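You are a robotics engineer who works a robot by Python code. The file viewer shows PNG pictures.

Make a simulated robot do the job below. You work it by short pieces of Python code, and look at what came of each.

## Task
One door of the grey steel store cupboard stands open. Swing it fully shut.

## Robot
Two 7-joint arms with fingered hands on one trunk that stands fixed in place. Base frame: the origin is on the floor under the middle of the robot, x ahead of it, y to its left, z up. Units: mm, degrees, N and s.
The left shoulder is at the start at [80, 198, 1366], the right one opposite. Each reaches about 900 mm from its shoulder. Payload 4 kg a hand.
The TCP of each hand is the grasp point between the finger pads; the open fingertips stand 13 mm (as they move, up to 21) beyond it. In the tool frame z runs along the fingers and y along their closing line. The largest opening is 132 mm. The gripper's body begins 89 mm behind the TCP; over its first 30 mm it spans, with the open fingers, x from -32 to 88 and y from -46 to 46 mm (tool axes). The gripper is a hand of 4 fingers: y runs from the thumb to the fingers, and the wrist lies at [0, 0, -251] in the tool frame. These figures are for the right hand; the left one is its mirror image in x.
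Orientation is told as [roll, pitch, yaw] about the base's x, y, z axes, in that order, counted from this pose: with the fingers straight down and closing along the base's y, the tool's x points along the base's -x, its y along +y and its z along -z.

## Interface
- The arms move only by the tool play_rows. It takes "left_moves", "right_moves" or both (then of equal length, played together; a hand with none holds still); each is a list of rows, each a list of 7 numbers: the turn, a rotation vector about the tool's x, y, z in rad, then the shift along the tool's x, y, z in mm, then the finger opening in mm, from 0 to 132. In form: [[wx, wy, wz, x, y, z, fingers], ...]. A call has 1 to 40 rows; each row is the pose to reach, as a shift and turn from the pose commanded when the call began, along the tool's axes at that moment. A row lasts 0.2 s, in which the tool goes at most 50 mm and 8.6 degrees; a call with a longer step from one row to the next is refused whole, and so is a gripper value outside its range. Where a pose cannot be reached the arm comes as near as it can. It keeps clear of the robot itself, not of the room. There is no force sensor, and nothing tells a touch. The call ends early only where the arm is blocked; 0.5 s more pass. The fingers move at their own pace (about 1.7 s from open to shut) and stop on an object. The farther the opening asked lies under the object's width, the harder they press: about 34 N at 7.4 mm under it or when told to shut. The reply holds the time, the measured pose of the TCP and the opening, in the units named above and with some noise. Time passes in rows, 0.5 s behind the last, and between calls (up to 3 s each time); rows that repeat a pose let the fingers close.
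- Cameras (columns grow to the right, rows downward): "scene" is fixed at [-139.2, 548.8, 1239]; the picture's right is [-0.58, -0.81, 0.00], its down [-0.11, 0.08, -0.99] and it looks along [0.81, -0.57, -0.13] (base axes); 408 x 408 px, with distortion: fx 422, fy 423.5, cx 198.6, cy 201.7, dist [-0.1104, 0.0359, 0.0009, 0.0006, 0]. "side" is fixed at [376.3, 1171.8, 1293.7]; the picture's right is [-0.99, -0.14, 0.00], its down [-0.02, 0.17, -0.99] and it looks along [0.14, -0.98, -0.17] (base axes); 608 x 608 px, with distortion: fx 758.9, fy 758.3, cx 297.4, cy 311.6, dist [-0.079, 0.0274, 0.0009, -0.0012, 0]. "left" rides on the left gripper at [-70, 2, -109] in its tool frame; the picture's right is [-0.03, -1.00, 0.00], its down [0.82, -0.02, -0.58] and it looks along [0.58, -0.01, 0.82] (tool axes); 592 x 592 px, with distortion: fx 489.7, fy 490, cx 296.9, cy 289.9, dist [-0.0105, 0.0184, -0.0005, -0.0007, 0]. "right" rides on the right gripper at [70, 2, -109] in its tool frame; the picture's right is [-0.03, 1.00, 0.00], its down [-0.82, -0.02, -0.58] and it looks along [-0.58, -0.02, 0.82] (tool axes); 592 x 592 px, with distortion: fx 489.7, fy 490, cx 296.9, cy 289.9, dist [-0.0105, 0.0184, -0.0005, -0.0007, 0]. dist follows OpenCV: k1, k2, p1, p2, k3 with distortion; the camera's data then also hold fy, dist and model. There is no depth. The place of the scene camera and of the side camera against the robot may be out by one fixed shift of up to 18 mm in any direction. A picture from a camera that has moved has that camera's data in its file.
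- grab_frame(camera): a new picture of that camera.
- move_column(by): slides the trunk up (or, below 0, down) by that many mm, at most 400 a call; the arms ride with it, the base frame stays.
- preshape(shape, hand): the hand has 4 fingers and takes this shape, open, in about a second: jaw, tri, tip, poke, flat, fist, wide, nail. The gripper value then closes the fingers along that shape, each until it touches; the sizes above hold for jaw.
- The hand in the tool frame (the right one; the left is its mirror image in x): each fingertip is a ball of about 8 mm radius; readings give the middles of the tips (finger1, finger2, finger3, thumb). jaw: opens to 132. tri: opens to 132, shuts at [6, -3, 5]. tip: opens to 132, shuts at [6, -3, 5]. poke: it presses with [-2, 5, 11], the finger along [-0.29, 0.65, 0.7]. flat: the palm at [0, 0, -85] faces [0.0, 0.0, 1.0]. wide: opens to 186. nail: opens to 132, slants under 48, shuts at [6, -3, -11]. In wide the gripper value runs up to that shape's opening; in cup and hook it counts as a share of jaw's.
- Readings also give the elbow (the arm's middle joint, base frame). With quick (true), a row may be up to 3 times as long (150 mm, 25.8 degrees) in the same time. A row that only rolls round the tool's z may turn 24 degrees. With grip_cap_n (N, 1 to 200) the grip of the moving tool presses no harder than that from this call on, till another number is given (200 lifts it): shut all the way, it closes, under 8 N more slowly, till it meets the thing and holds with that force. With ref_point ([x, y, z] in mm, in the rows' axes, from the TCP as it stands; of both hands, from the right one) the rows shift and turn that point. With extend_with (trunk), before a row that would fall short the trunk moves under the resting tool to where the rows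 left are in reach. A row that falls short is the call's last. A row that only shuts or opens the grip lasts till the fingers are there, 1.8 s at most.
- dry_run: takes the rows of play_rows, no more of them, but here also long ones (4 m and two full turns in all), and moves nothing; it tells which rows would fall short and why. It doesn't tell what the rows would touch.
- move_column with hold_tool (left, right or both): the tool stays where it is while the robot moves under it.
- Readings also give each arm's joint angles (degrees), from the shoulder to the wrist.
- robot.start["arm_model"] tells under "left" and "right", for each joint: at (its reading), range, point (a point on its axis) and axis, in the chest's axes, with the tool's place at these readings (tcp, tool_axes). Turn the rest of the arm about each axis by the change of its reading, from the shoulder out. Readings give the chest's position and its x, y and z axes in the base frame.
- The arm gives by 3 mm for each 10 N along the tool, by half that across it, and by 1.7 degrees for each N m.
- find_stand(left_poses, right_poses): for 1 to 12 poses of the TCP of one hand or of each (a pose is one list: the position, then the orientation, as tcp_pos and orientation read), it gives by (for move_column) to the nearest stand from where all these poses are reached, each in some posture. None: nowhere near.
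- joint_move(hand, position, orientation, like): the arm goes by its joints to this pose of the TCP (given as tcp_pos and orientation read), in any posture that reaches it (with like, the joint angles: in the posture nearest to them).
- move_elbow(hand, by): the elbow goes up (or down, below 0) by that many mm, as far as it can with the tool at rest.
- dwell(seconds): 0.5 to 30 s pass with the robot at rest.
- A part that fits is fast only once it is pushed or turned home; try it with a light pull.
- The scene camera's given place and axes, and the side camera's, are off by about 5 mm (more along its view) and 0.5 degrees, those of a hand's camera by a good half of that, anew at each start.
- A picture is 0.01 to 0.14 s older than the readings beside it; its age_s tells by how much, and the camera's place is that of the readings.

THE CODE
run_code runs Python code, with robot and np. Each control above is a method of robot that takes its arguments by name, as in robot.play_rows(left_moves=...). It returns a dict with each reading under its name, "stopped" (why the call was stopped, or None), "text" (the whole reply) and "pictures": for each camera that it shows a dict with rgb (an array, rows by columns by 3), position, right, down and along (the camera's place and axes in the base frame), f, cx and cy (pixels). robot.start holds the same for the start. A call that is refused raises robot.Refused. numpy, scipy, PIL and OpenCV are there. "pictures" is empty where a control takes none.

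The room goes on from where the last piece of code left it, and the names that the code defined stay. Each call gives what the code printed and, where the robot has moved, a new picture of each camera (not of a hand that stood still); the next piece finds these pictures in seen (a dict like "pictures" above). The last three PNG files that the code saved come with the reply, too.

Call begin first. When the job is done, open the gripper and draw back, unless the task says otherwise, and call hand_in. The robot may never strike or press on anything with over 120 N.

Request:
begin()

```text
The code runs in /workdir/runs/start0.
time_s: 0.0
left_tcp_pos: [662.6, 47.7, 1145.3]
left_orientation: [0.0, -0.1, 0.0]
left_width: 132.0
left_shape: jaw
left_fingertips: [[-18.5, 73.0, 5.0], [18.2, 73.8, 4.9], [18.6, -73.5, 5.0], [-17.8, -74.4, 5.6]]
left_joint angles: [-14.4, 55.5, 29.3, 32.4, 109.2, 160.3, -146.4]
left_elbow: [376.8, 121.2, 1291.1]
right_tcp_pos: [604.3, -199.0, 1147.3]
right_orientation: [0.2, -0.1, 0.0]
right_width: 132.0
right_shape: jaw
right_fingertips: [[17.7, 74.1, 5.1], [-18.0, 74.1, 4.6], [-17.7, -74.3, 5.9], [18.0, -74.4, 5.4]]
right_joint angles: [0.3, 27.1, 75.2, 16.0, 105.6, 164.1, 15.3]
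right_elbow: [312.1, -199.1, 1289.3]
trunk travel left (down, up): [-775.0, 65.0]
chest position: [5.5, -1.2, 1365.5]
chest axes: [[1.0, -0.0002, -0.0036], [0.0002, 1.0, 0.0005], [0.0036, -0.0005, 1.0]]
at 0 s; pictures: scene, right, left, side
```

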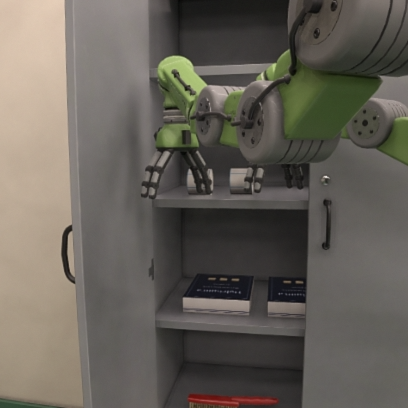

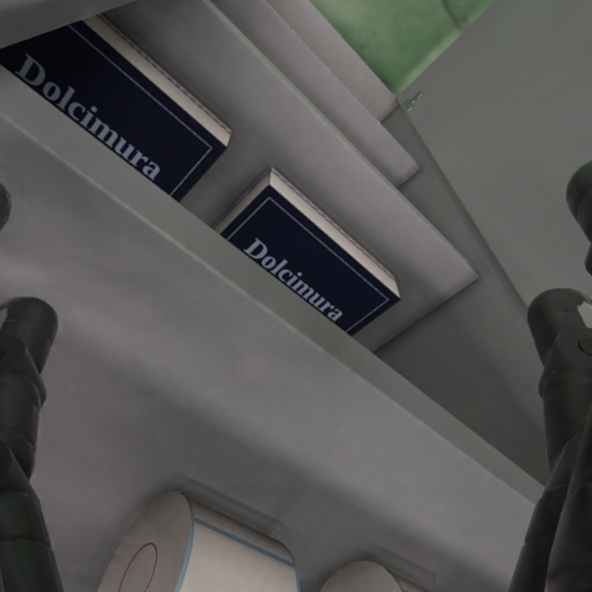

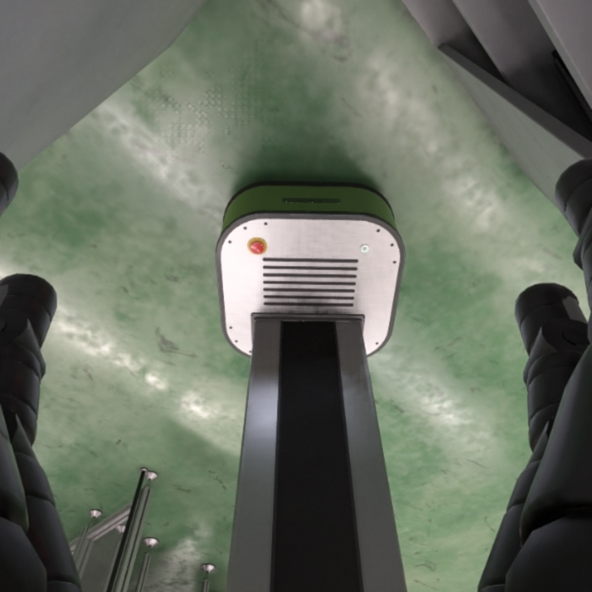

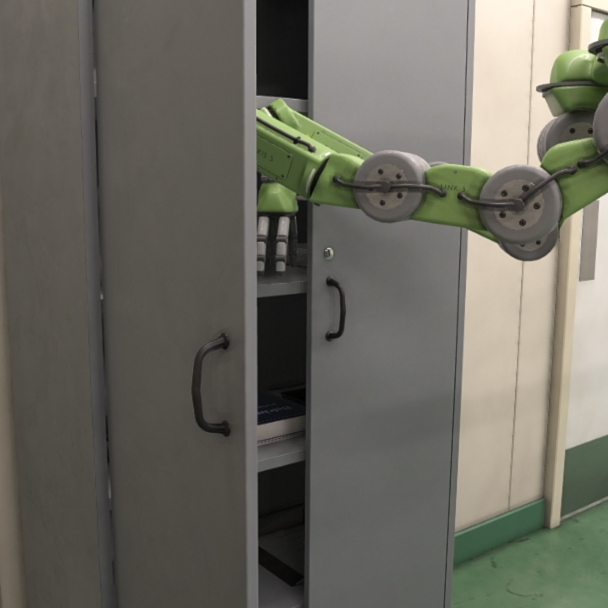

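```python
import numpy as np, cv2
from PIL import Image
S=robot.start
print(S.keys())
for k,p in S['pictures'].items():
    print(k,{a:b for a,b in p.items() if a!='rgb'})
print(S['arm_model'])
def up(p,name,s=2,crop=None):
    im=Image.fromarray(p['rgb'])
    if crop: im=im.crop(crop)
    im=im.resize((im.width*s,im.height*s),Image.BICUBIC); im.save(name)
up(S['pictures']['scene'],'scene0.png',3)
up(S['pictures']['side'],'side0.png',2)
```

```text
dict_keys(['stopped', 'text', 'time_s', 'left_tcp_pos', 'left_orientation', 'left_width', 'left_shape', 'left_fingertips', 'left_joint angles', 'left_elbow', 'right_tcp_pos', 'right_orientation', 'right_width', 'right_shape', 'right_fingertips', 'right_joint angles', 'right_elbow', 'trunk travel left (down, up)', 'chest position', 'chest axes', 'pictures', 'arm_model'])
scene {'position': array([-139.2,  548.8, 1239. ]), 'right': array([-0.5794, -0.815 ,  0.    ]), 'down': array([-0.107 ,  0.0761, -0.9913]), 'along': array([ 0.808 , -0.5744, -0.1313]), 'f': 422.0, 'cx': 198.6, 'cy': 201.7, 'fy': 423.5, 'dist': array([-0.1104,  0.0359,  0.0009,  0.0006,  0.    ]), 'model': 'radial', 'age_s': 0.077}
right {'position': array([ 534.1, -199.3, 1255.4]), 'right': array([0.0258, 0.9997, 0.0023]), 'down': array([ 0.8156, -0.0224,  0.5783]), 'along': array([ 0.5781, -0.0131, -0.8159]), 'f': 489.7, 'cx': 296.9, 'cy': 289.9, 'fy': 490.0, 'dist': array([-0.0105,  0.0184, -0.0005, -0.0007,  0.    ]), 'model': 'radial', 'age_s': 0.034}
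left {'position': array([ 733.1,   49. , 1253.7]), 'right': array([ 0.0242, -0.9997,  0.0013]), 'down': array([-0.8158, -0.0189,  0.5781]), 'along': array([-0.5779, -0.0151, -0.816 ]), 'f': 489.7, 'cx': 296.9, 'cy': 289.9, 'fy': 490.0, 'dist': array([-0.0105,  0.0184, -0.0005, -0.0007,  0.    ]), 'model': 'radial', 'age_s': 0.031}
side {'position': array([ 376.3, 1171.8, 1293.7]), 'right': array([-0.9899, -0.1416,  0.    ]), 'down': array([-0.0241,  0.1684, -0.9854]), 'along': array([ 0.1395, -0.9755, -0.1701]), 'f': 758.9, 'cx': 297.4, 'cy': 311.6, 'fy': 758.3, 'dist': array([-0.079 ,  0.0274,  0.0009, -0.0012,  0.    ]), 'model': 'radial', 'age_s': 0.104}
{'left': {'at': [-14.41, 55.53, 29.34, 32.42, 109.17, 160.26, -146.4], 'range': [[-107.0, 107.0], [-66.0, 124.0], [-26.0, 95.0], [2.0, 147.0], [-164.0, 164.0], [-164.0, 164.0], [-172.0, 172.0]], 'point': [[74.7, 198.3, 100.4], [75.0, 198.2, 0.3], [209.5, 163.7, -94.2], [374.5, 121.3, -72.8], [474.5, 95.6, -59.6], [652.7, 49.7, 36.2], [653.2, 49.6, -33.8]], 'axis': [[-0.0036, 0.0005, 1.0], [-0.2489, -0.9685, -0.0004], [-0.2489, -0.9685, -0.0004], [-0.2489, -0.9685, -0.0004], [-0.859, 0.221, -0.4618], [-0.7248, 0.4796, 0.4947], [-0.0068, 0.0012, 1.0]], 'slides': [False, False, False, False, False, False, False], 'tcp': [654.4, 49.4, -215.2], 'tool_axes': [[-1.0, -0.0002, -0.0068], [-0.0002, 1.0, -0.0012], [0.0068, -0.0012, -1.0]]}, 'right': {'at': [0.32, 27.1, 75.21, 16.03, 105.59, 164.14, 15.28], 'range': [[-107.0, 107.0], [-66.0, 124.0], [-26.0, 95.0], [2.0, 147.0], [-164.0, 164.0], [-164.0, 164.0], [-172.0, 172.0]], 'point': [[74.7, -196.8, 100.6], [75.0, -196.8, 0.5], [152.1, -197.3, -148.7], [308.2, -198.2, -77.1], [411.2, -198.8, -62.1], [593.4, -199.7, 37.0], [594.0, -199.8, -33.0]], 'axis': [[0.0036, -0.0005, -1.0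], [-0.0057, -1.0, 0.0005], [-0.0057, -1.0, 0.0005], [-0.0057, -1.0, 0.0005], [0.8785, -0.0047, 0.4778], [0.8392, 0.2278, -0.4938], [0.0076, 0.0, -1.0]], 'slides': [False, False, False, False, False, False, False], 'tcp': [595.3, -199.8, -214.3], 'tool_axes': [[-1.0, 0.0006, -0.0076], [0.0006, 1.0, 0.0], [0.0076, 0.0, -1.0]]}}
at 0 s; pictures: scene0.png, side0.png
```

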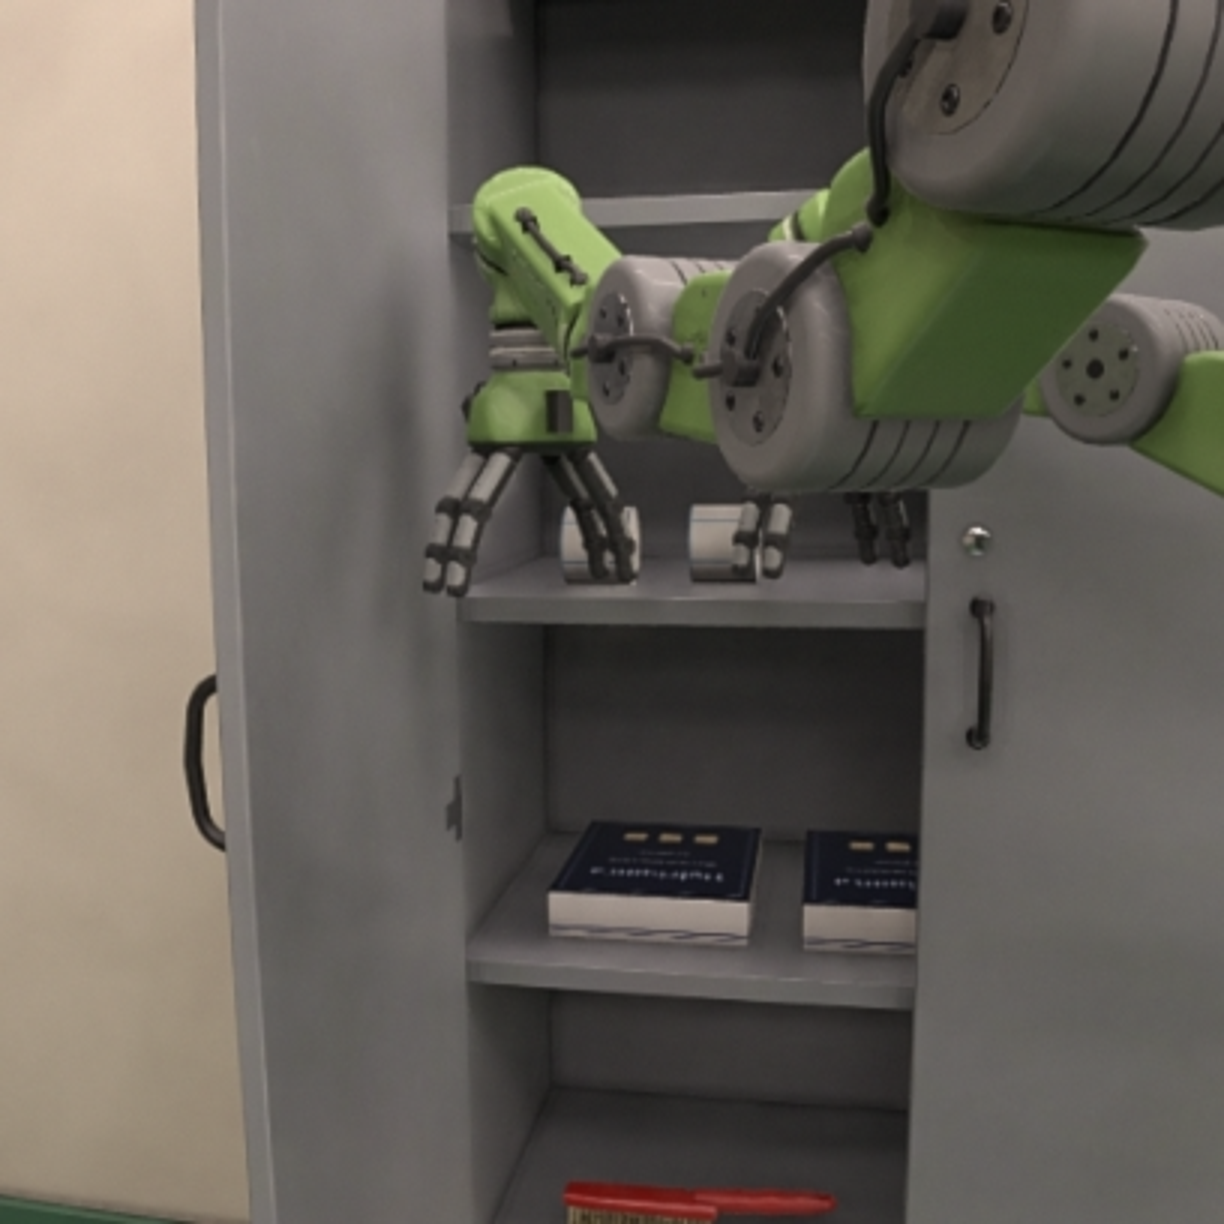

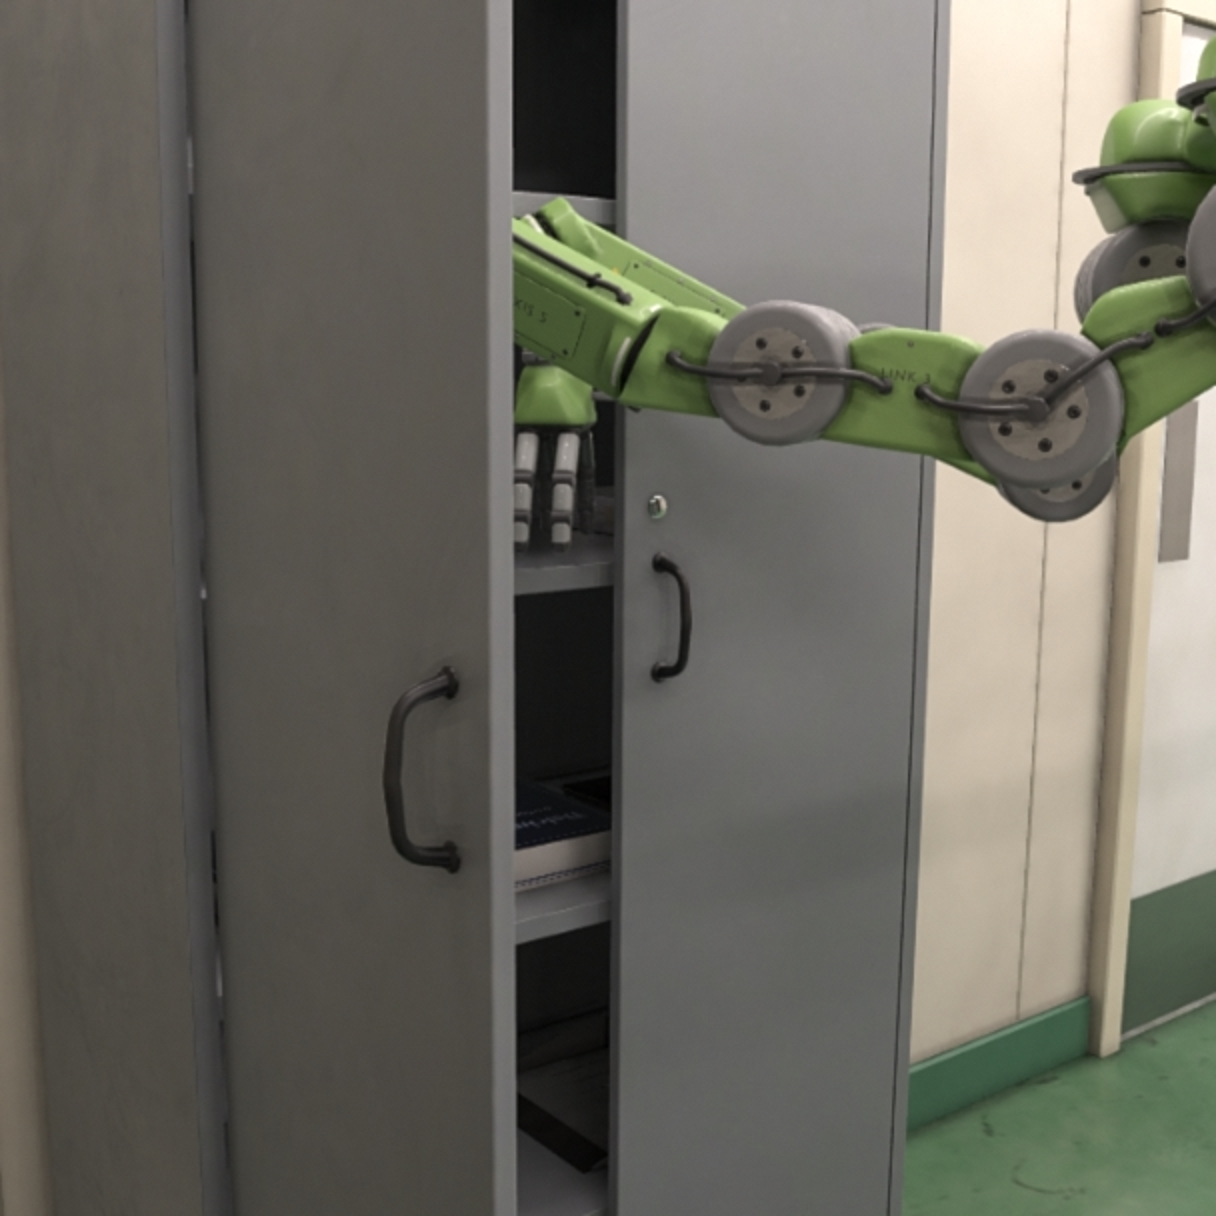

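```python
def ray(p,u,v):
    K=np.array([[p['f'],0,p['cx']],[0,p['fy'],p['cy']],[0,0,1]])
    xy=cv2.undistortPoints(np.array([[[u,v]]],float),K,np.array(p['dist'])).ravel()
    d=xy[0]*np.array(p['right'])+xy[1]*np.array(p['down'])+np.array(p['along'])
    return np.array(p['position']),d/np.linalg.norm(d)
def proj(p,P):
    P=np.atleast_2d(np.array(P,float))-p['position']
    c=np.stack([P@p['right'],P@p['down'],P@p['along']],1)
    K=np.array([[p['f'],0,p['cx']],[0,p['fy'],p['cy']],[0,0,1]])
    return cv2.projectPoints(c,np.zeros(3),np.zeros(3),K,np.array(p['dist']))[0].reshape(-1,2)
def tri(*rs):
    A=np.zeros((3,3));b=np.zeros(3)
    for o,d in rs:
        M=np.eye(3)-np.outer(d,d);A+=M;b+=M@o
    P=np.linalg.solve(A,b)
    return P.round(1),[round(float(np.linalg.norm((np.eye(3)-np.outer(d,d))@(P-o))),1) for o,d in rs]
sc=S['pictures']['scene'];sd=S['pictures']['side']
def T(a,b): return tri(ray(sc,(a[0]+.5)/3-.5,(a[1]+.5)/3-.5),ray(sd,(b[0]+.5)/2-.5,(b[1]+.5)/2-.5))
print('lock',T((977,541),(657,506)))
print('rh top',T((982,607),(660,563)))
print('rh bot',T((977,738),(658,673)))
print('lh mid',T((192,765),(393,775)))
print('lh top',T((216,682),(445,682)))
print('lh bot',T((225,842),(448,856)))
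def Txy(a,b):
    o1,d1=ray(sc,(a[0]+.5)/3-.5,(a[1]+.5)/3-.5);o2,d2=ray(sd,(b[0]+.5)/2-.5,(b[1]+.5)/2-.5)
    t=np.linalg.solve(np.array([d1[:2],-d2[:2]]).T,(o2-o1)[:2]);return (o1+t[0]*d1).round(1),(o2+t[1]*d2).round(1)
print('door edge outer',Txy((213,600),(489,600)))
print('door edge inner',Txy((238,600),(515,600)))
print('hinge',Txy((457,600),(203,600)))
print('right door left edge',Txy((926,600),(622,600)))
print(proj(sc,[[662.6,47.7,1145.3],[604.3,-199,1147.3]])*3,proj(sd,[[662.6,47.7,1145.3],[604.3,-199,1147.3]])*2)
```

```text
lock (array([ 527.3, -313.7, 1154.7]), [0.8, 0.8])
rh top (array([ 524.7, -320.2, 1098.2]), [1.7, 1.7])
rh bot (array([ 526.3, -323.2,  985.5]), [1.4, 1.4])
lh mid (array([ 621.1,  315.3, 1044.5]), [4.3, 4.3])
lh top (array([ 589.9,  308. , 1101. ]), [4.5, 4.5])
lh bot (array([590.6, 307.6, 997.3]), [0.3, 0.3])
door edge outer (array([ 560.8,  318.1, 1149.3]), array([ 560.8,  318.1, 1157.3]))
door edge inner (array([ 547.4,  308.1, 1149.9]), array([ 547.4,  308.1, 1156. ]))
hinge (array([ 876.8,  -15.5, 1091.7]), array([ 876.8,  -15.5, 1098.8]))
right door left edge (array([ 558.7, -288.7, 1104.6]), array([ 558.7, -288.7, 1063.3]))
[[520.8432046  563.52968078]
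 [812.12427879 549.7852511 ]] [[432.60379412 558.04768571]
 [560.40712009 523.07338951]]
at 0 s; pictures: none, as the robot has not moved
```

```python
from scipy.spatial.transform import Rotation as Ro, Slerp
R0=np.diag([-1.,1,-1])
def R_of(o): return Ro.from_euler('xyz',o,degrees=True).as_matrix()@R0
def o_of(R): return Ro.from_matrix(R@R0).as_euler('xyz',degrees=True)
last=S
def pose(h,r=None):
    r=r or last
    return np.array(r[h+'_tcp_pos'],float),R_of(r[h+'_orientation'])
cmd={h:pose(h) for h in('left','right')}
grip={'left':132,'right':132}
def mkrows(h,wps,g=None,step=25,astep=5,start=None):
    p0,Rr=start or cmd[h]; g=grip[h] if g is None else g
    rows=[];pp,RR=p0,Rr
    for p,R in wps:
        p=np.array(p,float)
        if R is None: R=RR
        a=np.degrees(Ro.from_matrix(RR.T@R).magnitude())
        n=max(1,int(np.ceil(max(np.linalg.norm(p-pp)/step,a/astep))))
        sl=Slerp([0,1],Ro.from_matrix([RR,R]))
        for i in range(1,n+1):
            t=i/n;q=pp+(p-pp)*t;Q=sl(t).as_matrix()
            rows.append([float(x) for x in list(Ro.from_matrix(Rr.T@Q).as_rotvec())+list(Rr.T@(q-p0))+[g]])
        pp,RR=p,R
    return rows,(pp,RR)
def dry(h,wps,**k):
    rows,_=mkrows(h,wps,**k); r=robot.dry_run(**{h+'_moves':rows}); print(len(rows),r['text']); return r
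def go(h,wps,g=None,extra={},**k):
    global last
    rows,end=mkrows(h,wps,g=g,**k)
    r=robot.play_rows(**{h+'_moves':rows},**extra); last=r
    if g is not None: grip[h]=g
    cmd[h]=end
    p,R=pose(h)
    print(h,'rows',len(rows),'stopped',r['stopped'],'pos',p,'ori',r[h+'_orientation'],'err',(p-end[0]).round(1),round(np.degrees(Ro.from_matrix(R.T@end[1]).magnitude()),1),'w',r[h+'_width'],'q',r[h+'_joint angles'],'elbow',r[h+'_elbow'])
    if r['stopped']: print(r['text']); cmd[h]=(p,R)
    return r
AM=S['arm_model']
def fk(h,q,r=None):
    r=r or last
    m=AM[h];Rm=np.eye(3);t=np.zeros(3);pts=[]
    for i in range(7):
        ax=np.array(m['axis'][i]);pt=np.array(m['point'][i])
        pts.append(Rm@pt+t)
        Ri=Ro.from_rotvec(ax/np.linalg.norm(ax)*np.radians(q[i]-m['at'][i])).as_matrix()
        t=Rm@(pt-Ri@pt)+t;Rm=Rm@Ri
    pts.append(Rm@np.array(m['tcp'])+t)
    C=np.array(r['chest axes']).T;c=np.array(r['chest position'])
    return np.array(pts)@C.T+c, C@Rm@np.array(m['tool_axes']).T
print(fk('left',S['left_joint angles']))
def Rh(yaw,down=0,roll=0):
    # tool z at yaw, tilted down; tool x points down (left hand: camera on top)
    y_,d=np.radians(yaw),np.radians(down)
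    z=np.array([np.cos(y_)*np.cos(d),np.sin(y_)*np.cos(d),-np.sin(d)])
    x=np.array([-np.cos(y_)*np.sin(d),-np.sin(y_)*np.sin(d),-np.cos(d)])
    R=np.stack([x,np.cross(z,x),z],1)
    return R@Ro.from_euler('z',roll,degrees=True).as_matrix()
dry('left',[((450,130,1145),None),((380,350,1145),None)])
dry('right',[((550,-150,1147),None),((330,-180,1100),None)])
lp=S['pictures']['left']
for uv in [(148,472),(95,513),(150,541),(208,567),(305,185),(225,215),(395,215)]:
    o,d=ray(lp,*uv);print(uv,(o-d*o[2]/d[2]).round())
```

```text
(array([[  80.6011    ,  197.03486   , 1465.73023   ],
       [  80.54072872,  196.98483946, 1365.6291    ],
       [ 214.65144909,  162.54099029, 1270.5551378 ],
       [ 379.75188463,  120.11980855, 1291.13169308],
       [ 479.81814389,   94.40568359, 1303.79656826],
       [ 658.50636708,   48.41615726, 1398.64240937],
       [ 658.61632605,   48.31162465, 1328.64025423],
       [ 658.80555858,   48.09987107, 1147.23519888]]), array([[-1.00002885e+00, -2.88757023e-04,  1.22796958e-03],
       [-2.80353320e-04,  1.00000005e+00, -1.26477894e-03],
       [-1.22795313e-03, -1.26303121e-03, -1.00002889e+00]]))
20 left hand would fall short: row 6, 7, 8, 9, 10, 11, 12, 13, 14, 15, 16, 17, 18, 19, 20 (row 6: joint 3, 6 at its end (1 is at the shoulder); short by 8.0 mm and 0.0 degrees; no clear posture reaches the last pose from here; with extend_with the robot looks for a place from which the rows are in reach)
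left fingertips at the last pose, as now bent (base frame): [[396.0, 425.0, 1141.0], [360.0, 425.0, 1141.0], [360.0, 277.0, 1141.0], [396.0, 277.0, 1141.0]]
13 right hand would fall short: row 4, 5, 6, 7, 8, 9, 10, 11, 12, 13 (row 4: joint 3, 6 at its end (1 is at the shoulder); short by 24.0 mm and 0.0 degrees; no clear posture reaches the last pose from here; it does with the tool turned by [0.0, -30.0, 0.0] degrees about the base axes; with extend_with the robot looks for a place from which the rows are in reach)
right fingertips at the last pose, as now bent (base frame): [[310.0, -107.0, 1095.0], [346.0, -107.0, 1095.0], [346.0, -255.0, 1095.0], [310.0, -255.0, 1095.0]]
(148, 472) [-1121.   637.     0.]
(95, 513) [-1444.   930.     0.]
(150, 541) [-1689.   713.     0.]
(208, 567) [-1947.   449.     0.]
(305, 185) [196.  12.   0.]
(225, 215) [100. 235.   0.]
(395, 215) [ 112. -246.    0.]
at 0 s; pictures: scene, side
```

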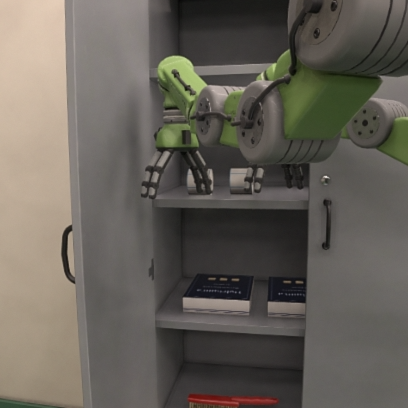

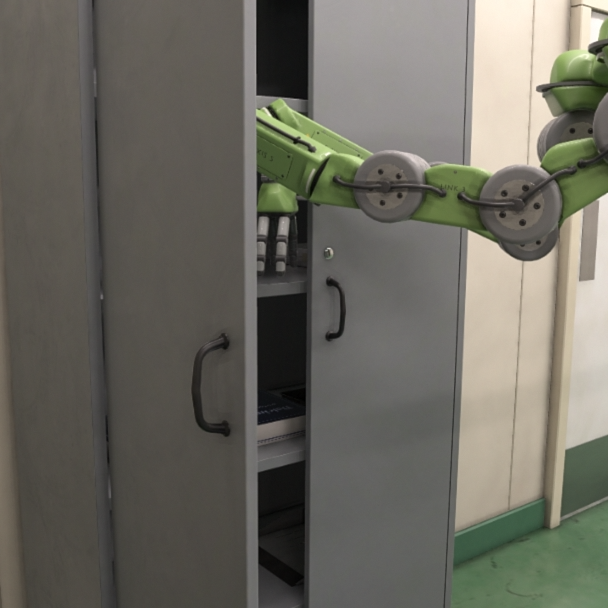

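```python
from scipy.optimize import least_squares
def ik(h,p,R,q0,w=0.02):
    rg=np.array(AM[h]['range'])
    def f(q):
        P,Q=fk(h,q)
        return np.r_[P[-1]-p,Ro.from_matrix(Q.T@R).as_rotvec()*300,w*(q-q0)]
    s=least_squares(f,np.clip(q0,rg[:,0]+.01,rg[:,1]-.01),bounds=(rg[:,0],rg[:,1]))
    return s.x,np.linalg.norm(s.fun[:6])
def sim(h,wps,q0=None,start=None,every=3):
    q=np.array(q0 if q0 is not None else last[h+'_joint angles'],float)
    st=start or cmd[h]
    rows,end=mkrows(h,wps,start=st)
    for i,r in enumerate(rows):
        p=st[0]+st[1]@np.array(r[3:6]);R=st[1]@Ro.from_rotvec(r[:3]).as_matrix()
        q,e=ik(h,p,R,q)
        if i%every==0 or i==len(rows)-1 or e>2: print(i,p.round(),q.round(),round(e,1),'wrist',fk(h,q)[0][5].round())
    return q,end
print(o_of(Rh(0,90)),cmd['left'][1].round(2),Rh(0,90).round(2))
# start pose: tool x = -base x ; Rh(0,90) has x=-base x as well
wpsL=[((570,110,1100),Rh(0,85)),((430,230,950),Rh(0,70)),((400,400,950),Rh(-20,60))]
q,end=sim('left',wpsL)
q,end=sim('left',[((480,480,1100),Rh(-60,20)),((600,380,1200),Rh(-75,0))],q0=q,start=end)
H=np.array([877,-15.])
arc=[]
for th in np.linspace(134,221,10):
    t=np.radians(th);arc.append((np.r_[H+400*np.array([np.cos(t),np.sin(t)])+15*np.array([np.sin(t),-np.cos(t)]),1200],Rh(-75+25*(th-134)/87,0)))
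q,end=sim('left',arc,q0=q,start=end)
```

```text
[0. 0. 0.] [[-1.  0.  0.]
 [ 0.  1.  0.]
 [-0.  0. -1.]] [[-1.  0.  0.]
 [ 0.  1.  0.]
 [-0.  0. -1.]]
0 [ 644.   60. 1136.] [ -14.   46.   40.   33.  107.  163. -150.] 0.0 wrist [ 639.   60. 1388.]
3 [ 589.   98. 1109.] [ -11.   18.   67.   37.  105.  164. -153.] 0.0 wrist [ 571.   98. 1360.]
6 [ 542.  134. 1070.] [  -8.   -3.   73.   56.  108.  160. -153.] 0.0 wrist [ 507.  134. 1319.]
9 [ 500.  170. 1025.] [  -4.  -17.   64.   79.  116.  151. -149.] 0.0 wrist [ 446.  170. 1270.]
12 [458. 206. 980.] [   2.  -27.   53.   98.  129.  136. -143.] 0.0 wrist [ 385.  206. 1220.]
15 [426. 254. 950.] [  14.  -33.   44.  108.  144.  122. -147.] 0.0 wrist [ 334.  260. 1184.]
18 [413. 327. 950.] [  34.  -32.   45.  104.  156.  122. -172.] 0.0 wrist [ 306.  350. 1176.]
19 [409. 351. 950.] [  37.  -48.   73.   83.  164.  110. -172.] 14.2 wrist [ 305.  367. 1176.]
20 [404. 376. 950.] [  38.  -48.   76.   78.  164.  107. -172.] 39.1 wrist [ 309.  374. 1176.]
21 [400. 400. 950.] [  38.  -49.   81.   73.  164.  104. -172.] 63.8 wrist [ 314.  381. 1177.]
0 [407. 407. 962.] [  38.  -44.   75.   77.  164.  108. -172.] 84.3 wrist [ 320.  382. 1186.]
1 [413. 413. 975.] [  37.  -37.   67.   84.  164.  112. -172.] 104.6 wrist [ 325.  384. 1193.]
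2 [420. 420. 988.] [  38.  -27.   52.   94.  164.  117. -172.] 124.3 wrist [ 328.  387. 1199.]
3 [ 427.  427. 1000.] [  39.   -3.   12.  120.  164.  126. -172.] 143.1 wrist [ 328.  393. 1200.]
4 [ 433.  433. 1012.] [  39.   12.  -12.  132.  164.  130. -172.] 160.9 wrist [ 333.  399. 1212.]
5 [ 440.  440. 1025.] [  39.   15.  -12.  132.  164.  133. -172.] 178.9 wrist [ 340.  404. 1228.]
6 [ 447.  447. 1038.] [  39.   18.  -12.  131.  164.  136. -172.] 197.0 wrist [ 346.  409. 1243.]
7 [ 453.  453. 1050.] [  39.   21.  -12.  131.  164.  139. -172.] 215.2 wrist [ 351.  413. 1259.]
8 [ 460.  460. 1062.] [  39.   24.  -12.  131.  164.  142. -172.] 233.6 wrist [ 355.  418. 1275.]
9 [ 467.  467. 1075.] [  39.   27.  -12.  130.  164.  145. -172.] 252.1 wrist [ 358.  422. 1291.]
10 [ 473.  473. 1088.] [  39.   29.  -12.  130.  164.  147. -172.] 270.7 wrist [ 361.  425. 1307.]
11 [ 480.  480. 1100.] [  39.   32.  -12.  130.  164.  150. -172.] 289.6 wrist [ 363.  429. 1323.]
12 [ 495.  468. 1112.] [  38.   34.  -12.  129.  164.  153. -172.] 290.5 wrist [ 370.  425. 1336.]
13 [ 510.  455. 1125.] [  37.   36.  -12.  129.  164.  155. -172.] 292.0 wrist [ 377.  421. 1349.]
14 [ 525.  442. 1138.] [  36.   39.  -12.  128.  164.  157. -172.] 294.2 wrist [ 384.  416. 1361.]
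15 [ 540.  430. 1150.] [  35.   41.  -12.  128.  164.  159. -172.] 297.3 wrist [ 391.  412. 1374.]
16 [ 555.  418. 1162.] [  33.   43.  -12.  127.  164.  161. -172.] 301.1 wrist [ 399.  407. 1385.]
17 [ 570.  405. 1175.] [  32.   45.  -12.  126.  164.  162. -172.] 305.9 wrist [ 407.  402. 1397.]
18 [ 585.  392. 1188.] [  31.   47.  -12.  124.  164.  164. -172.] 311.6 wrist [ 415.  396. 1408.]
19 [ 600.  380. 1200.] [  29.   49.  -12.  123.  164.  164. -172.] 318.2 wrist [ 425.  390. 1419.]
0 [ 602.  356. 1200.] [  27.   49.  -12.  124.  164.  164. -172.] 309.3 wrist [ 426.  375. 1418.]
1 [ 605.  332. 1200.] [  25.   48.  -12.  126.  164.  164. -172.] 300.5 wrist [ 427.  361. 1417.]
2 [ 607.  307. 1200.] [  23.   47.  -12.  127.  164.  163. -172.] 292.0 wrist [ 429.  346. 1415.]
3 [ 610.  283. 1200.] [  21.   47.  -12.  127.  164.  163. -172.] 283.8 wrist [ 431.  331. 1414.]
4 [ 595.  267. 1200.] [  20.   45.  -12.  131.  164.  164. -172.] 273.4 wrist [ 417.  322. 1411.]
5 [ 579.  250. 1200.] [  19.   44.  -12.  134.  164.  164. -172.] 263.1 wrist [ 405.  310. 1407.]
6 [ 564.  234. 1200.] [  18.   42.  -12.  138.  164.  164. -172.] 253.0 wrist [ 393.  299. 1402.]
7 [ 551.  215. 1200.] [  17.   40.  -12.  140.  164.  164. -172.] 242.6 wrist [ 382.  288. 1398.]
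8 [ 539.  197. 1200.] [  15.   39.  -12.  143.  164.  164. -172.] 232.5 wrist [ 372.  277. 1395.]
9 [ 526.  178. 1200.] [  14.   37.  -12.  146.  164.  164. -172.] 222.6 wrist [ 361.  267. 1391.]
10 [ 517.  157. 1200.] [  12.   36.  -11.  147.  164.  164. -172.] 212.9 wrist [ 354.  257. 1389.]
11 [ 508.  137. 1200.] [  11.   33.   -8.  147.  164.  164. -172.] 203.9 wrist [ 348.  248. 1387.]
12 [ 499.  116. 1200.] [   9.   31.   -5.  147.  164.  164. -172.] 195.6 wrist [ 342.  240. 1386.]
13 [ 493.   95. 1200.] [   8.   30.   -3.  147.  164.  164. -172.] 188.4 wrist [ 338.  232. 1386.]
14 [ 488.   73. 1200.] [   6.   29.   -2.  147.  164.  163. -172.] 182.5 wrist [ 336.  222. 1385.]
15 [ 482.   51. 1200.] [  -7.   17.    9.  147.  164.  142. -154.] 175.1 wrist [ 306.  170. 1367.]
16 [ 480.   29. 1200.] [ -15.    9.   12.  147.  164.  126. -144.] 165.5 wrist [ 291.  140. 1348.]
17 [ 479.    6. 1200.] [ -23.    2.   13.  147.  164.  110. -135.] 154.4 wrist [ 277.  113. 1324.]
18 [ 477.  -16. 1200.] [ -30.   -3.   11.  147.  164.   93. -125.] 142.1 wrist [ 264.   90. 1295.]
19 [ 479.  -39. 1200.] [ -35.   -4.    6.  147.  164.   81. -119.] 130.0 wrist [ 259.   73. 1273.]
20 [ 481.  -61. 1200.] [ -38.   -3.    1.  147.  164.   74. -115.] 117.9 wrist [ 261.   59. 1258.]
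21 [ 483.  -83. 1200.] [ -40.    1.   -5.  147.  164.   69. -112.] 106.1 wrist [ 264.   45. 1247.]
22 [ 488. -105. 1200.] [ -41.    5.  -12.  147.  164.   65. -110.] 96.2 wrist [ 272.   30. 1240.]
23 [ 494. -127. 1200.] [ -42.    7.  -12.  143.  164.   62. -108.] 86.6 wrist [ 281.   14. 1233.]
24 [ 500. -149. 1200.] [ -43.    9.  -12.  140.  164.   58. -106.] 77.3 wrist [ 291.   -2. 1226.]
25 [ 509. -169. 1200.] [ -44.   11.  -12.  135.  164.   56. -104.] 69.8 wrist [ 303.  -19. 1222.]
26 [ 518. -190. 1200.] [ -45.   14.  -12.  131.  164.   53. -103.] 62.6 wrist [ 315.  -36. 1218.]
27 [ 528. -210. 1200.] [ -45.   17.  -12.  127.  164.   50. -101.] 55.5 wrist [ 327.  -53. 1214.]
28 [ 540. -229. 1200.] [ -46.   20.  -12.  122.  164.   48. -100.] 50.1 wrist [ 341.  -70. 1211.]
29 [ 553. -247. 1200.] [-46.  23. -12. 117. 164.  45. -98.] 44.8 wrist [ 355.  -87. 1209.]
30 [ 565. -266. 1200.] [-46.  26. -12. 112. 164.  42. -97.] 39.5 wrist [ 370. -104. 1206.]
at 0 s; pictures: none, as the robot has not moved
```

```python
import time
# fast FK
def _rot(a,t):
    K=np.array([[0,-a[2],a[1]],[a[2],0,-a[0]],[-a[1],a[0],0]]);return np.eye(3)+np.sin(t)*K+(1-np.cos(t))*K@K
AX={h:[np.array(a)/np.linalg.norm(a) for a in AM[h]['axis']] for h in AM}
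def fkJ(h,q):
    m=AM[h];Rm=np.eye(3);t=np.zeros(3);pts=[];axs=[]
    for i in range(7):
        pt=np.array(m['point'][i]);pts.append(Rm@pt+t);axs.append(Rm@AX[h][i])
        Ri=_rot(AX[h][i],np.radians(q[i]-m['at'][i]));t=Rm@(pt-Ri@pt)+t;Rm=Rm@Ri
    pts.append(Rm@np.array(m['tcp'])+t)
    C=np.array(last['chest axes']).T;c=np.array(last['chest position'])
    pts=np.array(pts)@C.T+c;axs=np.array(axs)@C.T
    J=np.r_[np.cross(axs,pts[-1]-pts[:7]).T,axs.T*300]*np.pi/180
    return pts,C@Rm@np.array(m['tool_axes']).T,J
def ik(h,p,R,q0,n=40):
    rg=np.array(AM[h]['range']);mid=rg.mean(1);q=np.array(q0,float)
    for it in range(n):
        P,Q,J=fkJ(h,q)
        e=np.r_[p-P[-1],Ro.from_matrix(R@Q.T).as_rotvec()*300]
        Ji=J.T@np.linalg.inv(J@J.T+0.05*np.eye(6))
        m1=np.maximum(q-rg[:,0],1);m2=np.maximum(rg[:,1]-q,1)
        g=np.clip(2000*(1/m1**2-1/m2**2),-3,3)*(it<n-8)
        dq=Ji@e+(np.eye(7)-Ji@J)@g
        dq*=min(1,20/max(1e-9,np.abs(dq).max()))
        q=np.clip(q+dq,rg[:,0],rg[:,1])
    return q,np.linalg.norm(e)
def margin(h,q):
    rg=np.array(AM[h]['range']);return np.minimum(q-rg[:,0],rg[:,1]-q).min()
def arcpose(th,z,d,roll,y0=-75,y1=-50,r=400,off=15):
    t=np.radians(th)
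    return np.r_[H+r*np.array([np.cos(t),np.sin(t)])+off*np.array([np.sin(t),-np.cos(t)]),z],Rh(np.interp(th,[134,160,221],[y0,y0,y1]),d,roll)
res=[]
t0=time.time()
for z in (900,1180,1250):
  for d in (0,20,45):
    for roll in (0,90,180,270):
      for br in (1,-1):
        best=None
        for q7 in(-90,90):
            q,e=ik('left',*arcpose(134,z,d,roll),[30,30,30,40,150 if br>0 else -30,110*br,q7])
            if e<2 and np.sign(q[5])==br: best=q;break
        if best is None: continue
        qs=[];ok=True
        for th in np.linspace(134,221,8):
            q,e=ik('left',*arcpose(th,z,d,roll),q,n=20);qs.append(q)
            if e>3: ok=False;break
        if ok: res.append((min(margin('left',x) for x in qs),z,d,roll,br,np.array(qs).round()))
print(time.time()-t0)
res.sort(key=lambda x:-x[0])
for r in res: print(np.round(r[0]),r[1:5],r[5][0],r[5][3],r[5][-1])
```

```text
11.400312900543213
36.0 (900, 45, 0, -1) [  28.   37.   10.   38.   83. -117.   26.] [   5.  -17.   35.   83.   77. -106.   51.] [-41.  18.  22.  52.  23. -56.  93.]
34.0 (900, 45, 90, -1) [  28.   36.   12.   36.   83. -117.  -64.] [   5.  -17.   35.   82.   77. -106.  -39.] [-41.  18.  22.  52.  23. -56.   3.]
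19.0 (900, 45, 180, -1) [  28.   37.    8.   40.   83. -118. -153.] [   5.  -14.   29.   87.   77. -107. -127.] [-41.  19.  20.  54.  23. -57. -86.]
15.0 (1180, 0, 90, -1) [  35.   36.   22.   40.  149. -142.  -26.] [  17.  -17.   39.   96.  123. -107.  -27.] [-40.   0.  37.  78.  31. -31. -13.]
15.0 (1180, 0, 0, -1) [  35.   37.   21.   41.  149. -142.   65.] [  17.  -17.   39.   96.  123. -107.   63.] [-40.  -0.  37.  78.  31. -31.  77.]
15.0 (1180, 0, 180, -1) [  35.   37.   19.   42.  149. -142. -115.] [  17.  -15.   37.   98.  123. -107. -116.] [ -40.    1.   34.   80.   30.  -32. -102.]
15.0 (1180, 20, 90, -1) [  34.   33.   40.   35.  136. -149.  -18.] [  15.  -17.   54.   94.  115. -124.   -6.] [-40.   9.  37.  82.  30. -68.  10.]
15.0 (1180, 20, 0, -1) [  34.   33.   39.   36.  136. -149.   73.] [  15.  -17.   54.   94.  115. -124.   83.] [-40.   9.  38.  81.  29. -68. 100.]
14.0 (1180, 20, 180, -1) [  34.   33.   37.   38.  137. -150. -106.] [  15.  -15.   52.   96.  115. -124.  -96.] [-40.  10.  36.  82.  30. -69. -80.]
13.0 (1250, 0, 90, -1) [  35.   37.   28.   43.  151. -141.  -17.] [  17.  -13.   44.  100.  123. -107.  -15.] [-40.   4.  38.  83.  28. -43.  -2.]
13.0 (1250, 0, 0, -1) [  35.   37.   26.   45.  151. -141.   74.] [  17.  -13.   44.  100.  123. -107.   75.] [-40.   4.  39.  83.  28. -43.  88.]
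13.0 (1250, 0, 180, -1) [  35.   38.   25.   46.  151. -141. -106.] [  17.  -11.   41.  102.  123. -107. -104.] [-40.   5.  37.  84.  28. -44. -92.]
11.0 (1250, 20, 90, -1) [  34.   37.   44.   34.  143. -153.   -6.] [  15.   -9.   57.   95.  121. -129.    9.] [-40.  16.  38.  83.  33. -81.  16.]
11.0 (1250, 20, 0, -1) [  34.   37.   44.   34.  143. -153.   84.] [  15.  -10.   58.   94.  120. -129.   98.] [-40.  16.  39.  83.  33. -80. 106.]
11.0 (1180, 0, 270, -1) [  35.   35.   29.   33.  148. -143.  152.] [  17.  -24.   53.   87.  123. -107.  149.] [-40.  -8.  53.  65.  34. -26. 161.]
10.0 (1250, 20, 180, -1) [  34.   37.   42.   36.  144. -154.  -95.] [  15.   -8.   56.   96.  121. -130.  -81.] [-40.  17.  37.  84.  33. -81. -74.]
2.0 (1180, 0, 270, 1) [  35.   43.    4.   54. -141.  142. -133.] [  17.  -13.   32.  101. -125.  107.  -93.] [ -40.   -5.   47.   70. -162.   28.  -30.]
1.0 (1180, 45, 0, -1) [  28.   32.   58.   26.  120. -159.   80.] [   5.  -22.   85.   72.  107. -147.  102.] [ -41.   26.   40.   66.   39. -106.  117.]
1.0 (1180, 45, 90, -1) [  28.   32.   59.   25.  119. -158.  -11.] [   5.  -21.   83.   73.  108. -148.   13.] [ -41.   27.   38.   67.   40. -106.   27.]
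0.0 (1180, 45, 90, 1) [ 28.  33.  53.  32. 157. 164.  28.] [  5. -10.  66.  86. 159. 160.  68.] [-41.  32.  27.  76. 151. 110. 139.]
0.0 (1180, 45, 180, 1) [ 28.  33.  53.  32. 157. 164. -62.] [  5. -10.  66.  86. 160. 160. -22.] [-41.  31.  29.  74. 151. 109.  49.]
0.0 (1180, 45, 180, -1) [  28.   32.   56.   28.  122. -161.  -97.] [   5.  -19.   81.   75.  109. -149.  -75.] [ -41.   28.   37.   68.   40. -107.  -62.]
0.0 (1180, 45, 270, 1) [  28.   33.   53.   32.  157.  164. -152.] [   5.  -10.   67.   86.  160.  160. -112.] [-41.  31.  29.  74. 151. 109. -41.]
at 0 s; pictures: none, as the robot has not moved
```

```python
wpsL=[((570,100,1090),Rh(0,85)),((410,200,930),Rh(5,72))]
q,end=sim('left',wpsL,every=5)
r=dry('left',wpsL)
if 'short' not in r['text']:
    go('left',wpsL,g=10)
```

```text
0 [ 644.   58. 1134.] [ -14.   45.   47.   24.  116.  153. -140.] 0.0 wrist [ 639.   58. 1386.]
5 [ 554.  110. 1074.] [ -11.    0.   79.   41.  116.  151. -142.] 0.0 wrist [ 526.  110. 1324.]
10 [474. 160. 994.] [  -7.  -25.   64.   83.  122.  142. -136.] 0.0 wrist [ 418.  157. 1239.]
14 [410. 200. 930.] [  -1.  -32.   38.  112.  135.  124. -128.] 0.0 wrist [ 333.  193. 1169.]
15 every row is in reach
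left fingertips at the last pose, as now bent (base frame): [[420.0, 277.0, 932.0], [386.0, 274.0, 921.0], [399.0, 126.0, 921.0], [433.0, 129.0, 932.0]]
left rows 15 stopped None pos [407.3 202.7 930.1] ori [-0.2, -18.0, 5.0] err [-2.7  2.7  0.1] 0.2 w 10.5 q [-0.2, -38.2, 44.8, 104.8, 140.8, 114.3, -122.9] elbow [30.7, 198.6, 1094.7]
at 4 s; pictures: scene, left, side
```

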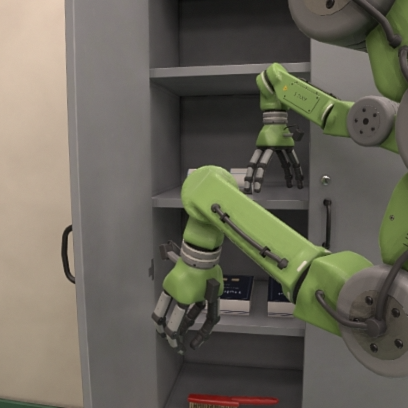

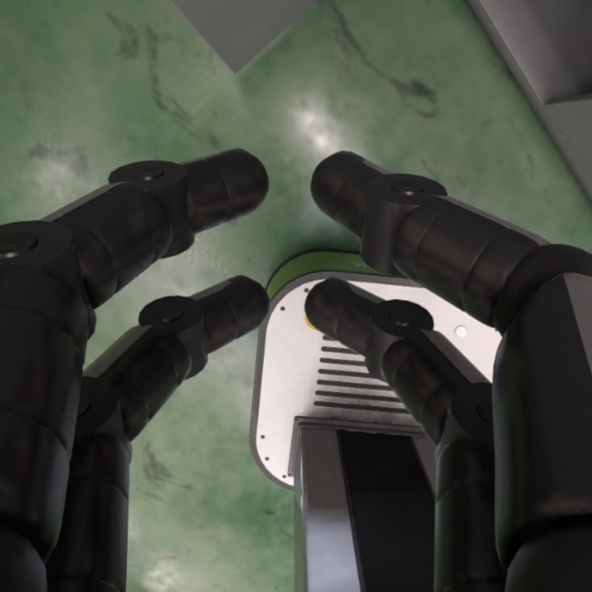

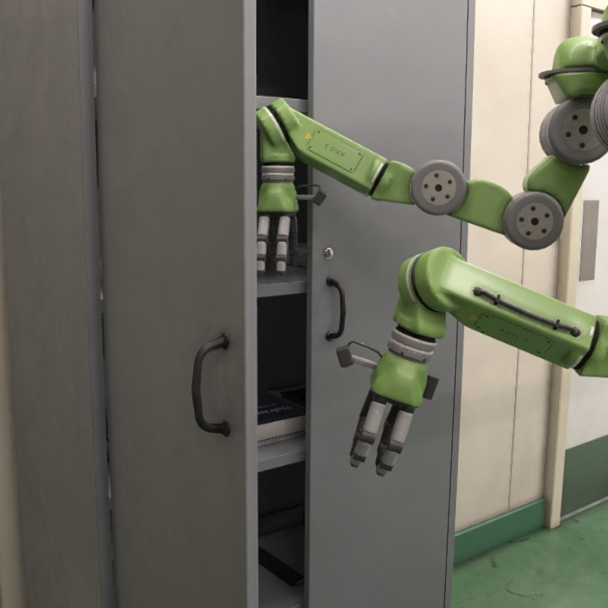

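```python
wpsL=[((385,320,930),Rh(22,72)),((310,440,930),Rh(46,72))]
r=dry('left',wpsL)
if 'short' not in r['text']:
    go('left',wpsL)
wpsR=[((585,-130,1147),None),((540,-90,1120),Rh(8,85))]
r=dry('right',wpsR,step=15)
if 'short' not in r['text']:
    go('right',wpsR,g=60,step=15)
```

```text
11 every row is in reach
left fingertips at the last pose, as now bent (base frame): [[311.0, 464.0, 932.0], [287.0, 439.0, 921.0], [306.0, 421.0, 921.0], [330.0, 446.0, 932.0]]
left rows 11 stopped None pos [307.5 442.  930. ] ori [0.1, -17.9, 45.9] err [-2.5  2.   0. ] 0.2 w 10.5 q [47.7, -37.3, 45.6, 104.1, 142.0, 115.8, -130.2] elbow [50.8, 163.7, 1088.1]
10 every row is in reach
right fingertips at the last pose, as now bent (base frame): [[510.0, -21.0, 1113.0], [546.0, -16.0, 1116.0], [566.0, -162.0, 1117.0], [531.0, -167.0, 1113.0]]
right rows 10 stopped None pos [ 536.9  -91.2 1119.7] ori [0.0, -4.8, 7.9] err [-3.1 -1.2 -0.3] 0.2 w 59.7 q [-13.4, -0.5, 85.6, 36.6, 109.0, 159.8, 24.7] elbow [243.5, -159.2, 1240.6]
at 10 s; pictures: scene, right, left, side
```

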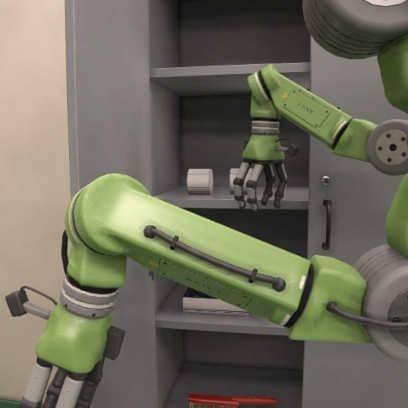

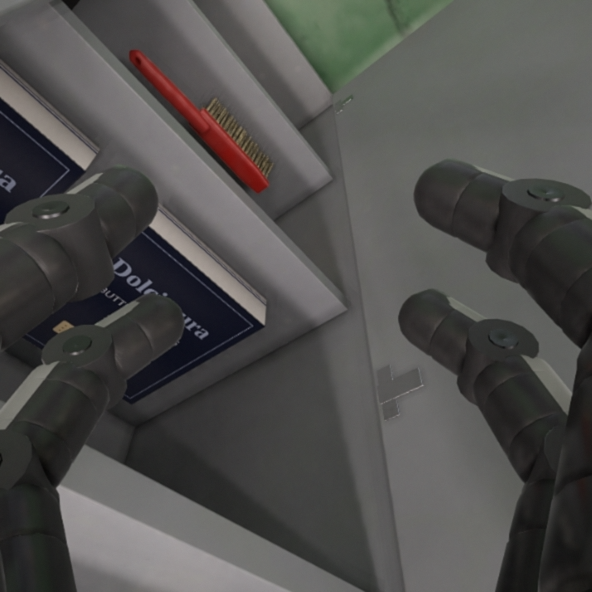

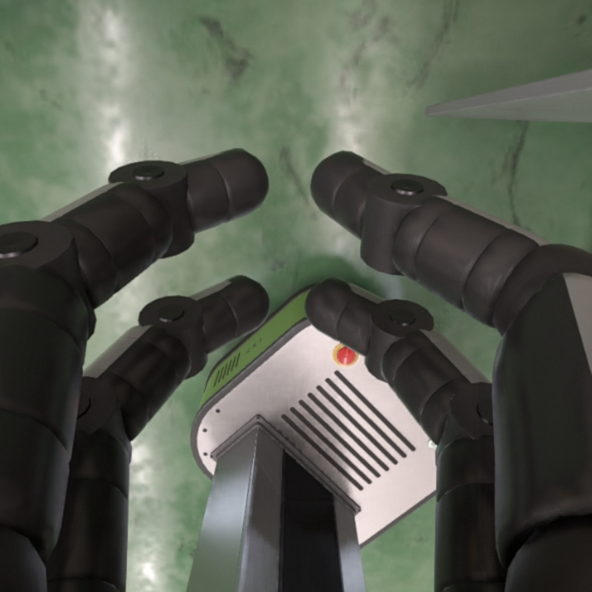

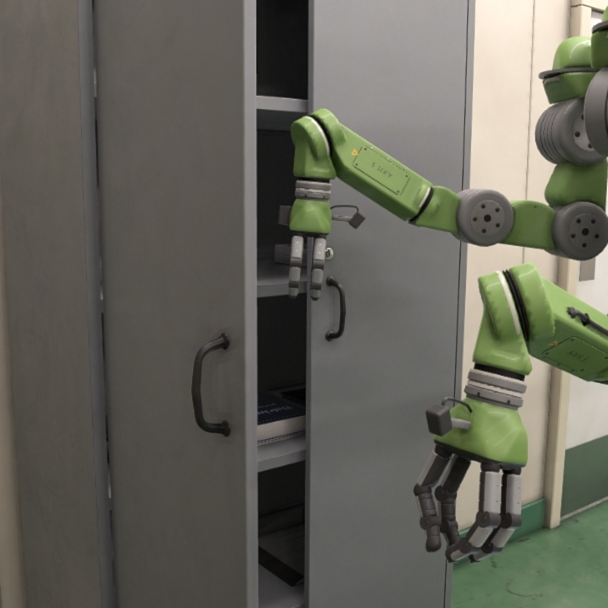

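```python
rp1=seen['right'];lp1=seen['left']
s3=lambda u,v:ray(sc,(u+.5)/3-.5,(v+.5)/3-.5)
print('hinge plate',tri(ray(rp1,380,394),s3(458,808)))
print('shelf corner 2',tri(ray(rp1,347,308),s3(467,962)))
print('book corner',tri(ray(rp1,265,326),s3(549,890)))
print('brush end',tri(ray(rp1,134,54),s3(833,1200)))
for uv in [(332,95),(455,2)]:
    o,d=ray(rp1,*uv);print(uv,[(o+d*(z-o[2])/d[2]).round() for z in (0,30,60)])
o,d=ray(lp1,426,111);print([(o+d*(z-o[2])/d[2]).round() for z in (0,30,60)])
wpsR=[((470,-90,1030),Rh(10,80)),((370,-120,900),Rh(10,74)),((300,-200,780),Rh(0,78))]
q,end=sim('right',wpsR,every=5)
r=dry('right',wpsR)
```

```text
hinge plate (array([824.1,  21.1, 919.6]), [7.3, 7.3])
shelf corner 2 (array([851.3,   4.2, 762.9]), [11.3, 11.3])
book corner (array([854.6, -93.8, 808.7]), [7.0, 7.0])
brush end (array([ 665.9, -306.7,  487.3]), [6.5, 6.5])
(332, 95) [array([851.,  34.,   0.]), array([841.,  30.,  30.]), array([831.,  27.,  60.])]
(455, 2) [array([624., 269.,   0.]), array([620., 260.,  30.]), array([616., 251.,  60.])]
[array([562., 322.,   0.]), array([556., 326.,  30.]), array([549., 330.,  60.])]
0 [ 526.  -90. 1102.] [-14.  -4.  80.  47. 108. 161.  23.] 0.0 wrist [ 500.  -94. 1352.]
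5 [ 456.  -94. 1011.] [-16. -21.  59.  86. 119. 148.  35.] 0.0 wrist [ 409. -102. 1258.]
10 [ 384. -116.  919.] [-16. -30.  31. 112. 137. 121.  54.] 0.0 wrist [ 320. -127. 1161.]
15 [ 330. -166.  831.] [ -8. -37.  20. 112. 149.  98.  63.] 0.0 wrist [ 271. -171. 1076.]
18 [ 300. -200.  780.] [  1. -38.  16. 107. 155.  88.  63.] 0.0 wrist [ 248. -200. 1026.]
19 every row is in reach
right fingertips at the last pose, as now bent (base frame): [[281.0, -164.0, 771.0], [316.0, -164.0, 779.0], [316.0, -240.0, 779.0], [281.0, -240.0, 772.0]]
at 10 s; pictures: scene, side
```

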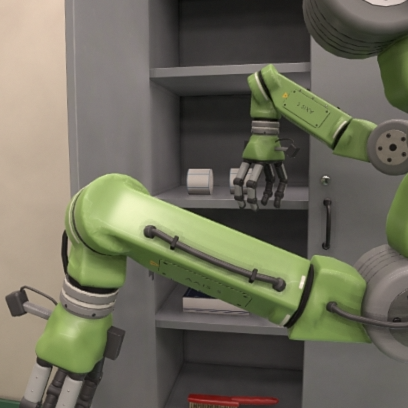

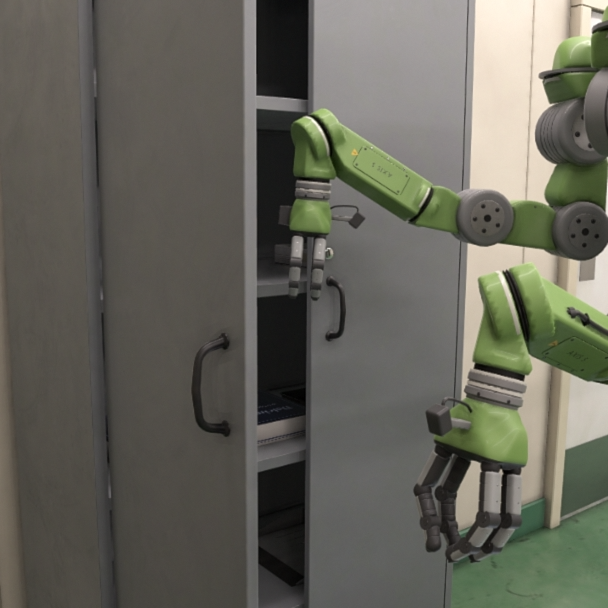

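```python
go('right',wpsR,g=60)
H=np.array([857,22.])
# candidates for pre-push pose
for p,yaw,d in [((520,520,1200),-40,0),((600,420,1200),-60,0),((625,340,1200),-70,0)]:
    q,e=ik('left',np.array(p,float),Rh(yaw,d),[40,30,30,40,140,-120,70]);print(p,q.round(),round(e,1),fk('left',q)[0][[3,5]].round())
# joint-space path from now
q0=np.array(last['left_joint angles'])
qm=np.array([55,-10,30,75,142,0,-30.])
qp,e=ik('left',np.array((500,560,1200.)),Rh(-20,0),[45,10,30,70,140,-100,70]);print(qp.round(),e)
for a,b in((q0,qm),(qm,qp)):
    for t in np.linspace(0,1,6):
        P,Q=fk('left',a+(b-a)*t);print(P[-1].round(),P[5].round(),o_of(Q).round())
```

```text
right rows 19 stopped None pos [ 298.5 -200.5  778.9] ori [-0.2, -11.8, -0.1] err [-1.5 -0.5 -1.1] 0.3 w 59.7 q [0.8, -46.4, 30.9, 98.3, 155.7, 84.1, 65.0] elbow [-51.6, -194.9, 1099.7]
(520, 520, 1200) [  63.   30.   24.   48.  138. -128.   58.] 0.0 [[ 186.  410. 1173.]
 [ 327.  682. 1200.]]
(600, 420, 1200) [  48.   49.   10.   34.  143. -138.   56.] 0.0 [[ 269.  410. 1220.]
 [ 474.  638. 1200.]]
(625, 340, 1200) [  39.   51.    8.   33.  145. -141.   56.] 0.0 [[ 302.  382. 1227.]
 [ 539.  576. 1200.]]
[  67.   16.   28.   66.  122. -106.   53.] 1.6627156899830353e-13
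[303. 440. 932.] [ 248.  384. 1171.] [ -0. -18.  46.]
[312. 533. 937.] [ 259.  407. 1148.] [  7. -32.  55.]
[329. 612. 963.] [ 268.  430. 1126.] [  5. -50.  64.]
[ 357.  668. 1004.] [ 276.  453. 1105.] [-10. -66.  81.]
[ 392.  700. 1049.] [ 283.  476. 1086.] [-58. -74. 123.]
[ 431.  704. 1091.] [ 288.  499. 1069.] [-103.  -67.  157.]
[ 431.  704. 1091.] [ 288.  499. 1069.] [-103.  -67.  157.]
[ 461.  692. 1177.] [ 289.  531. 1091.] [-136.  -61.  176.]
[ 487.  657. 1234.] [ 287.  561. 1115.] [-156.  -59.  178.]
[ 506.  613. 1255.] [ 282.  591. 1141.] [-171.  -63.  176.]
[ 512.  577. 1240.] [ 274.  619. 1170.] [178. -74. 172.]
solution.py:74: UserWarning: Gimbal lock detected. Setting third angle to zero since it is not possible to uniquely determine all angles.
[ 500.  560. 1200.] [ 264.  646. 1200.] [-20. -90.   0.]
at 15 s; pictures: scene, right, side
```

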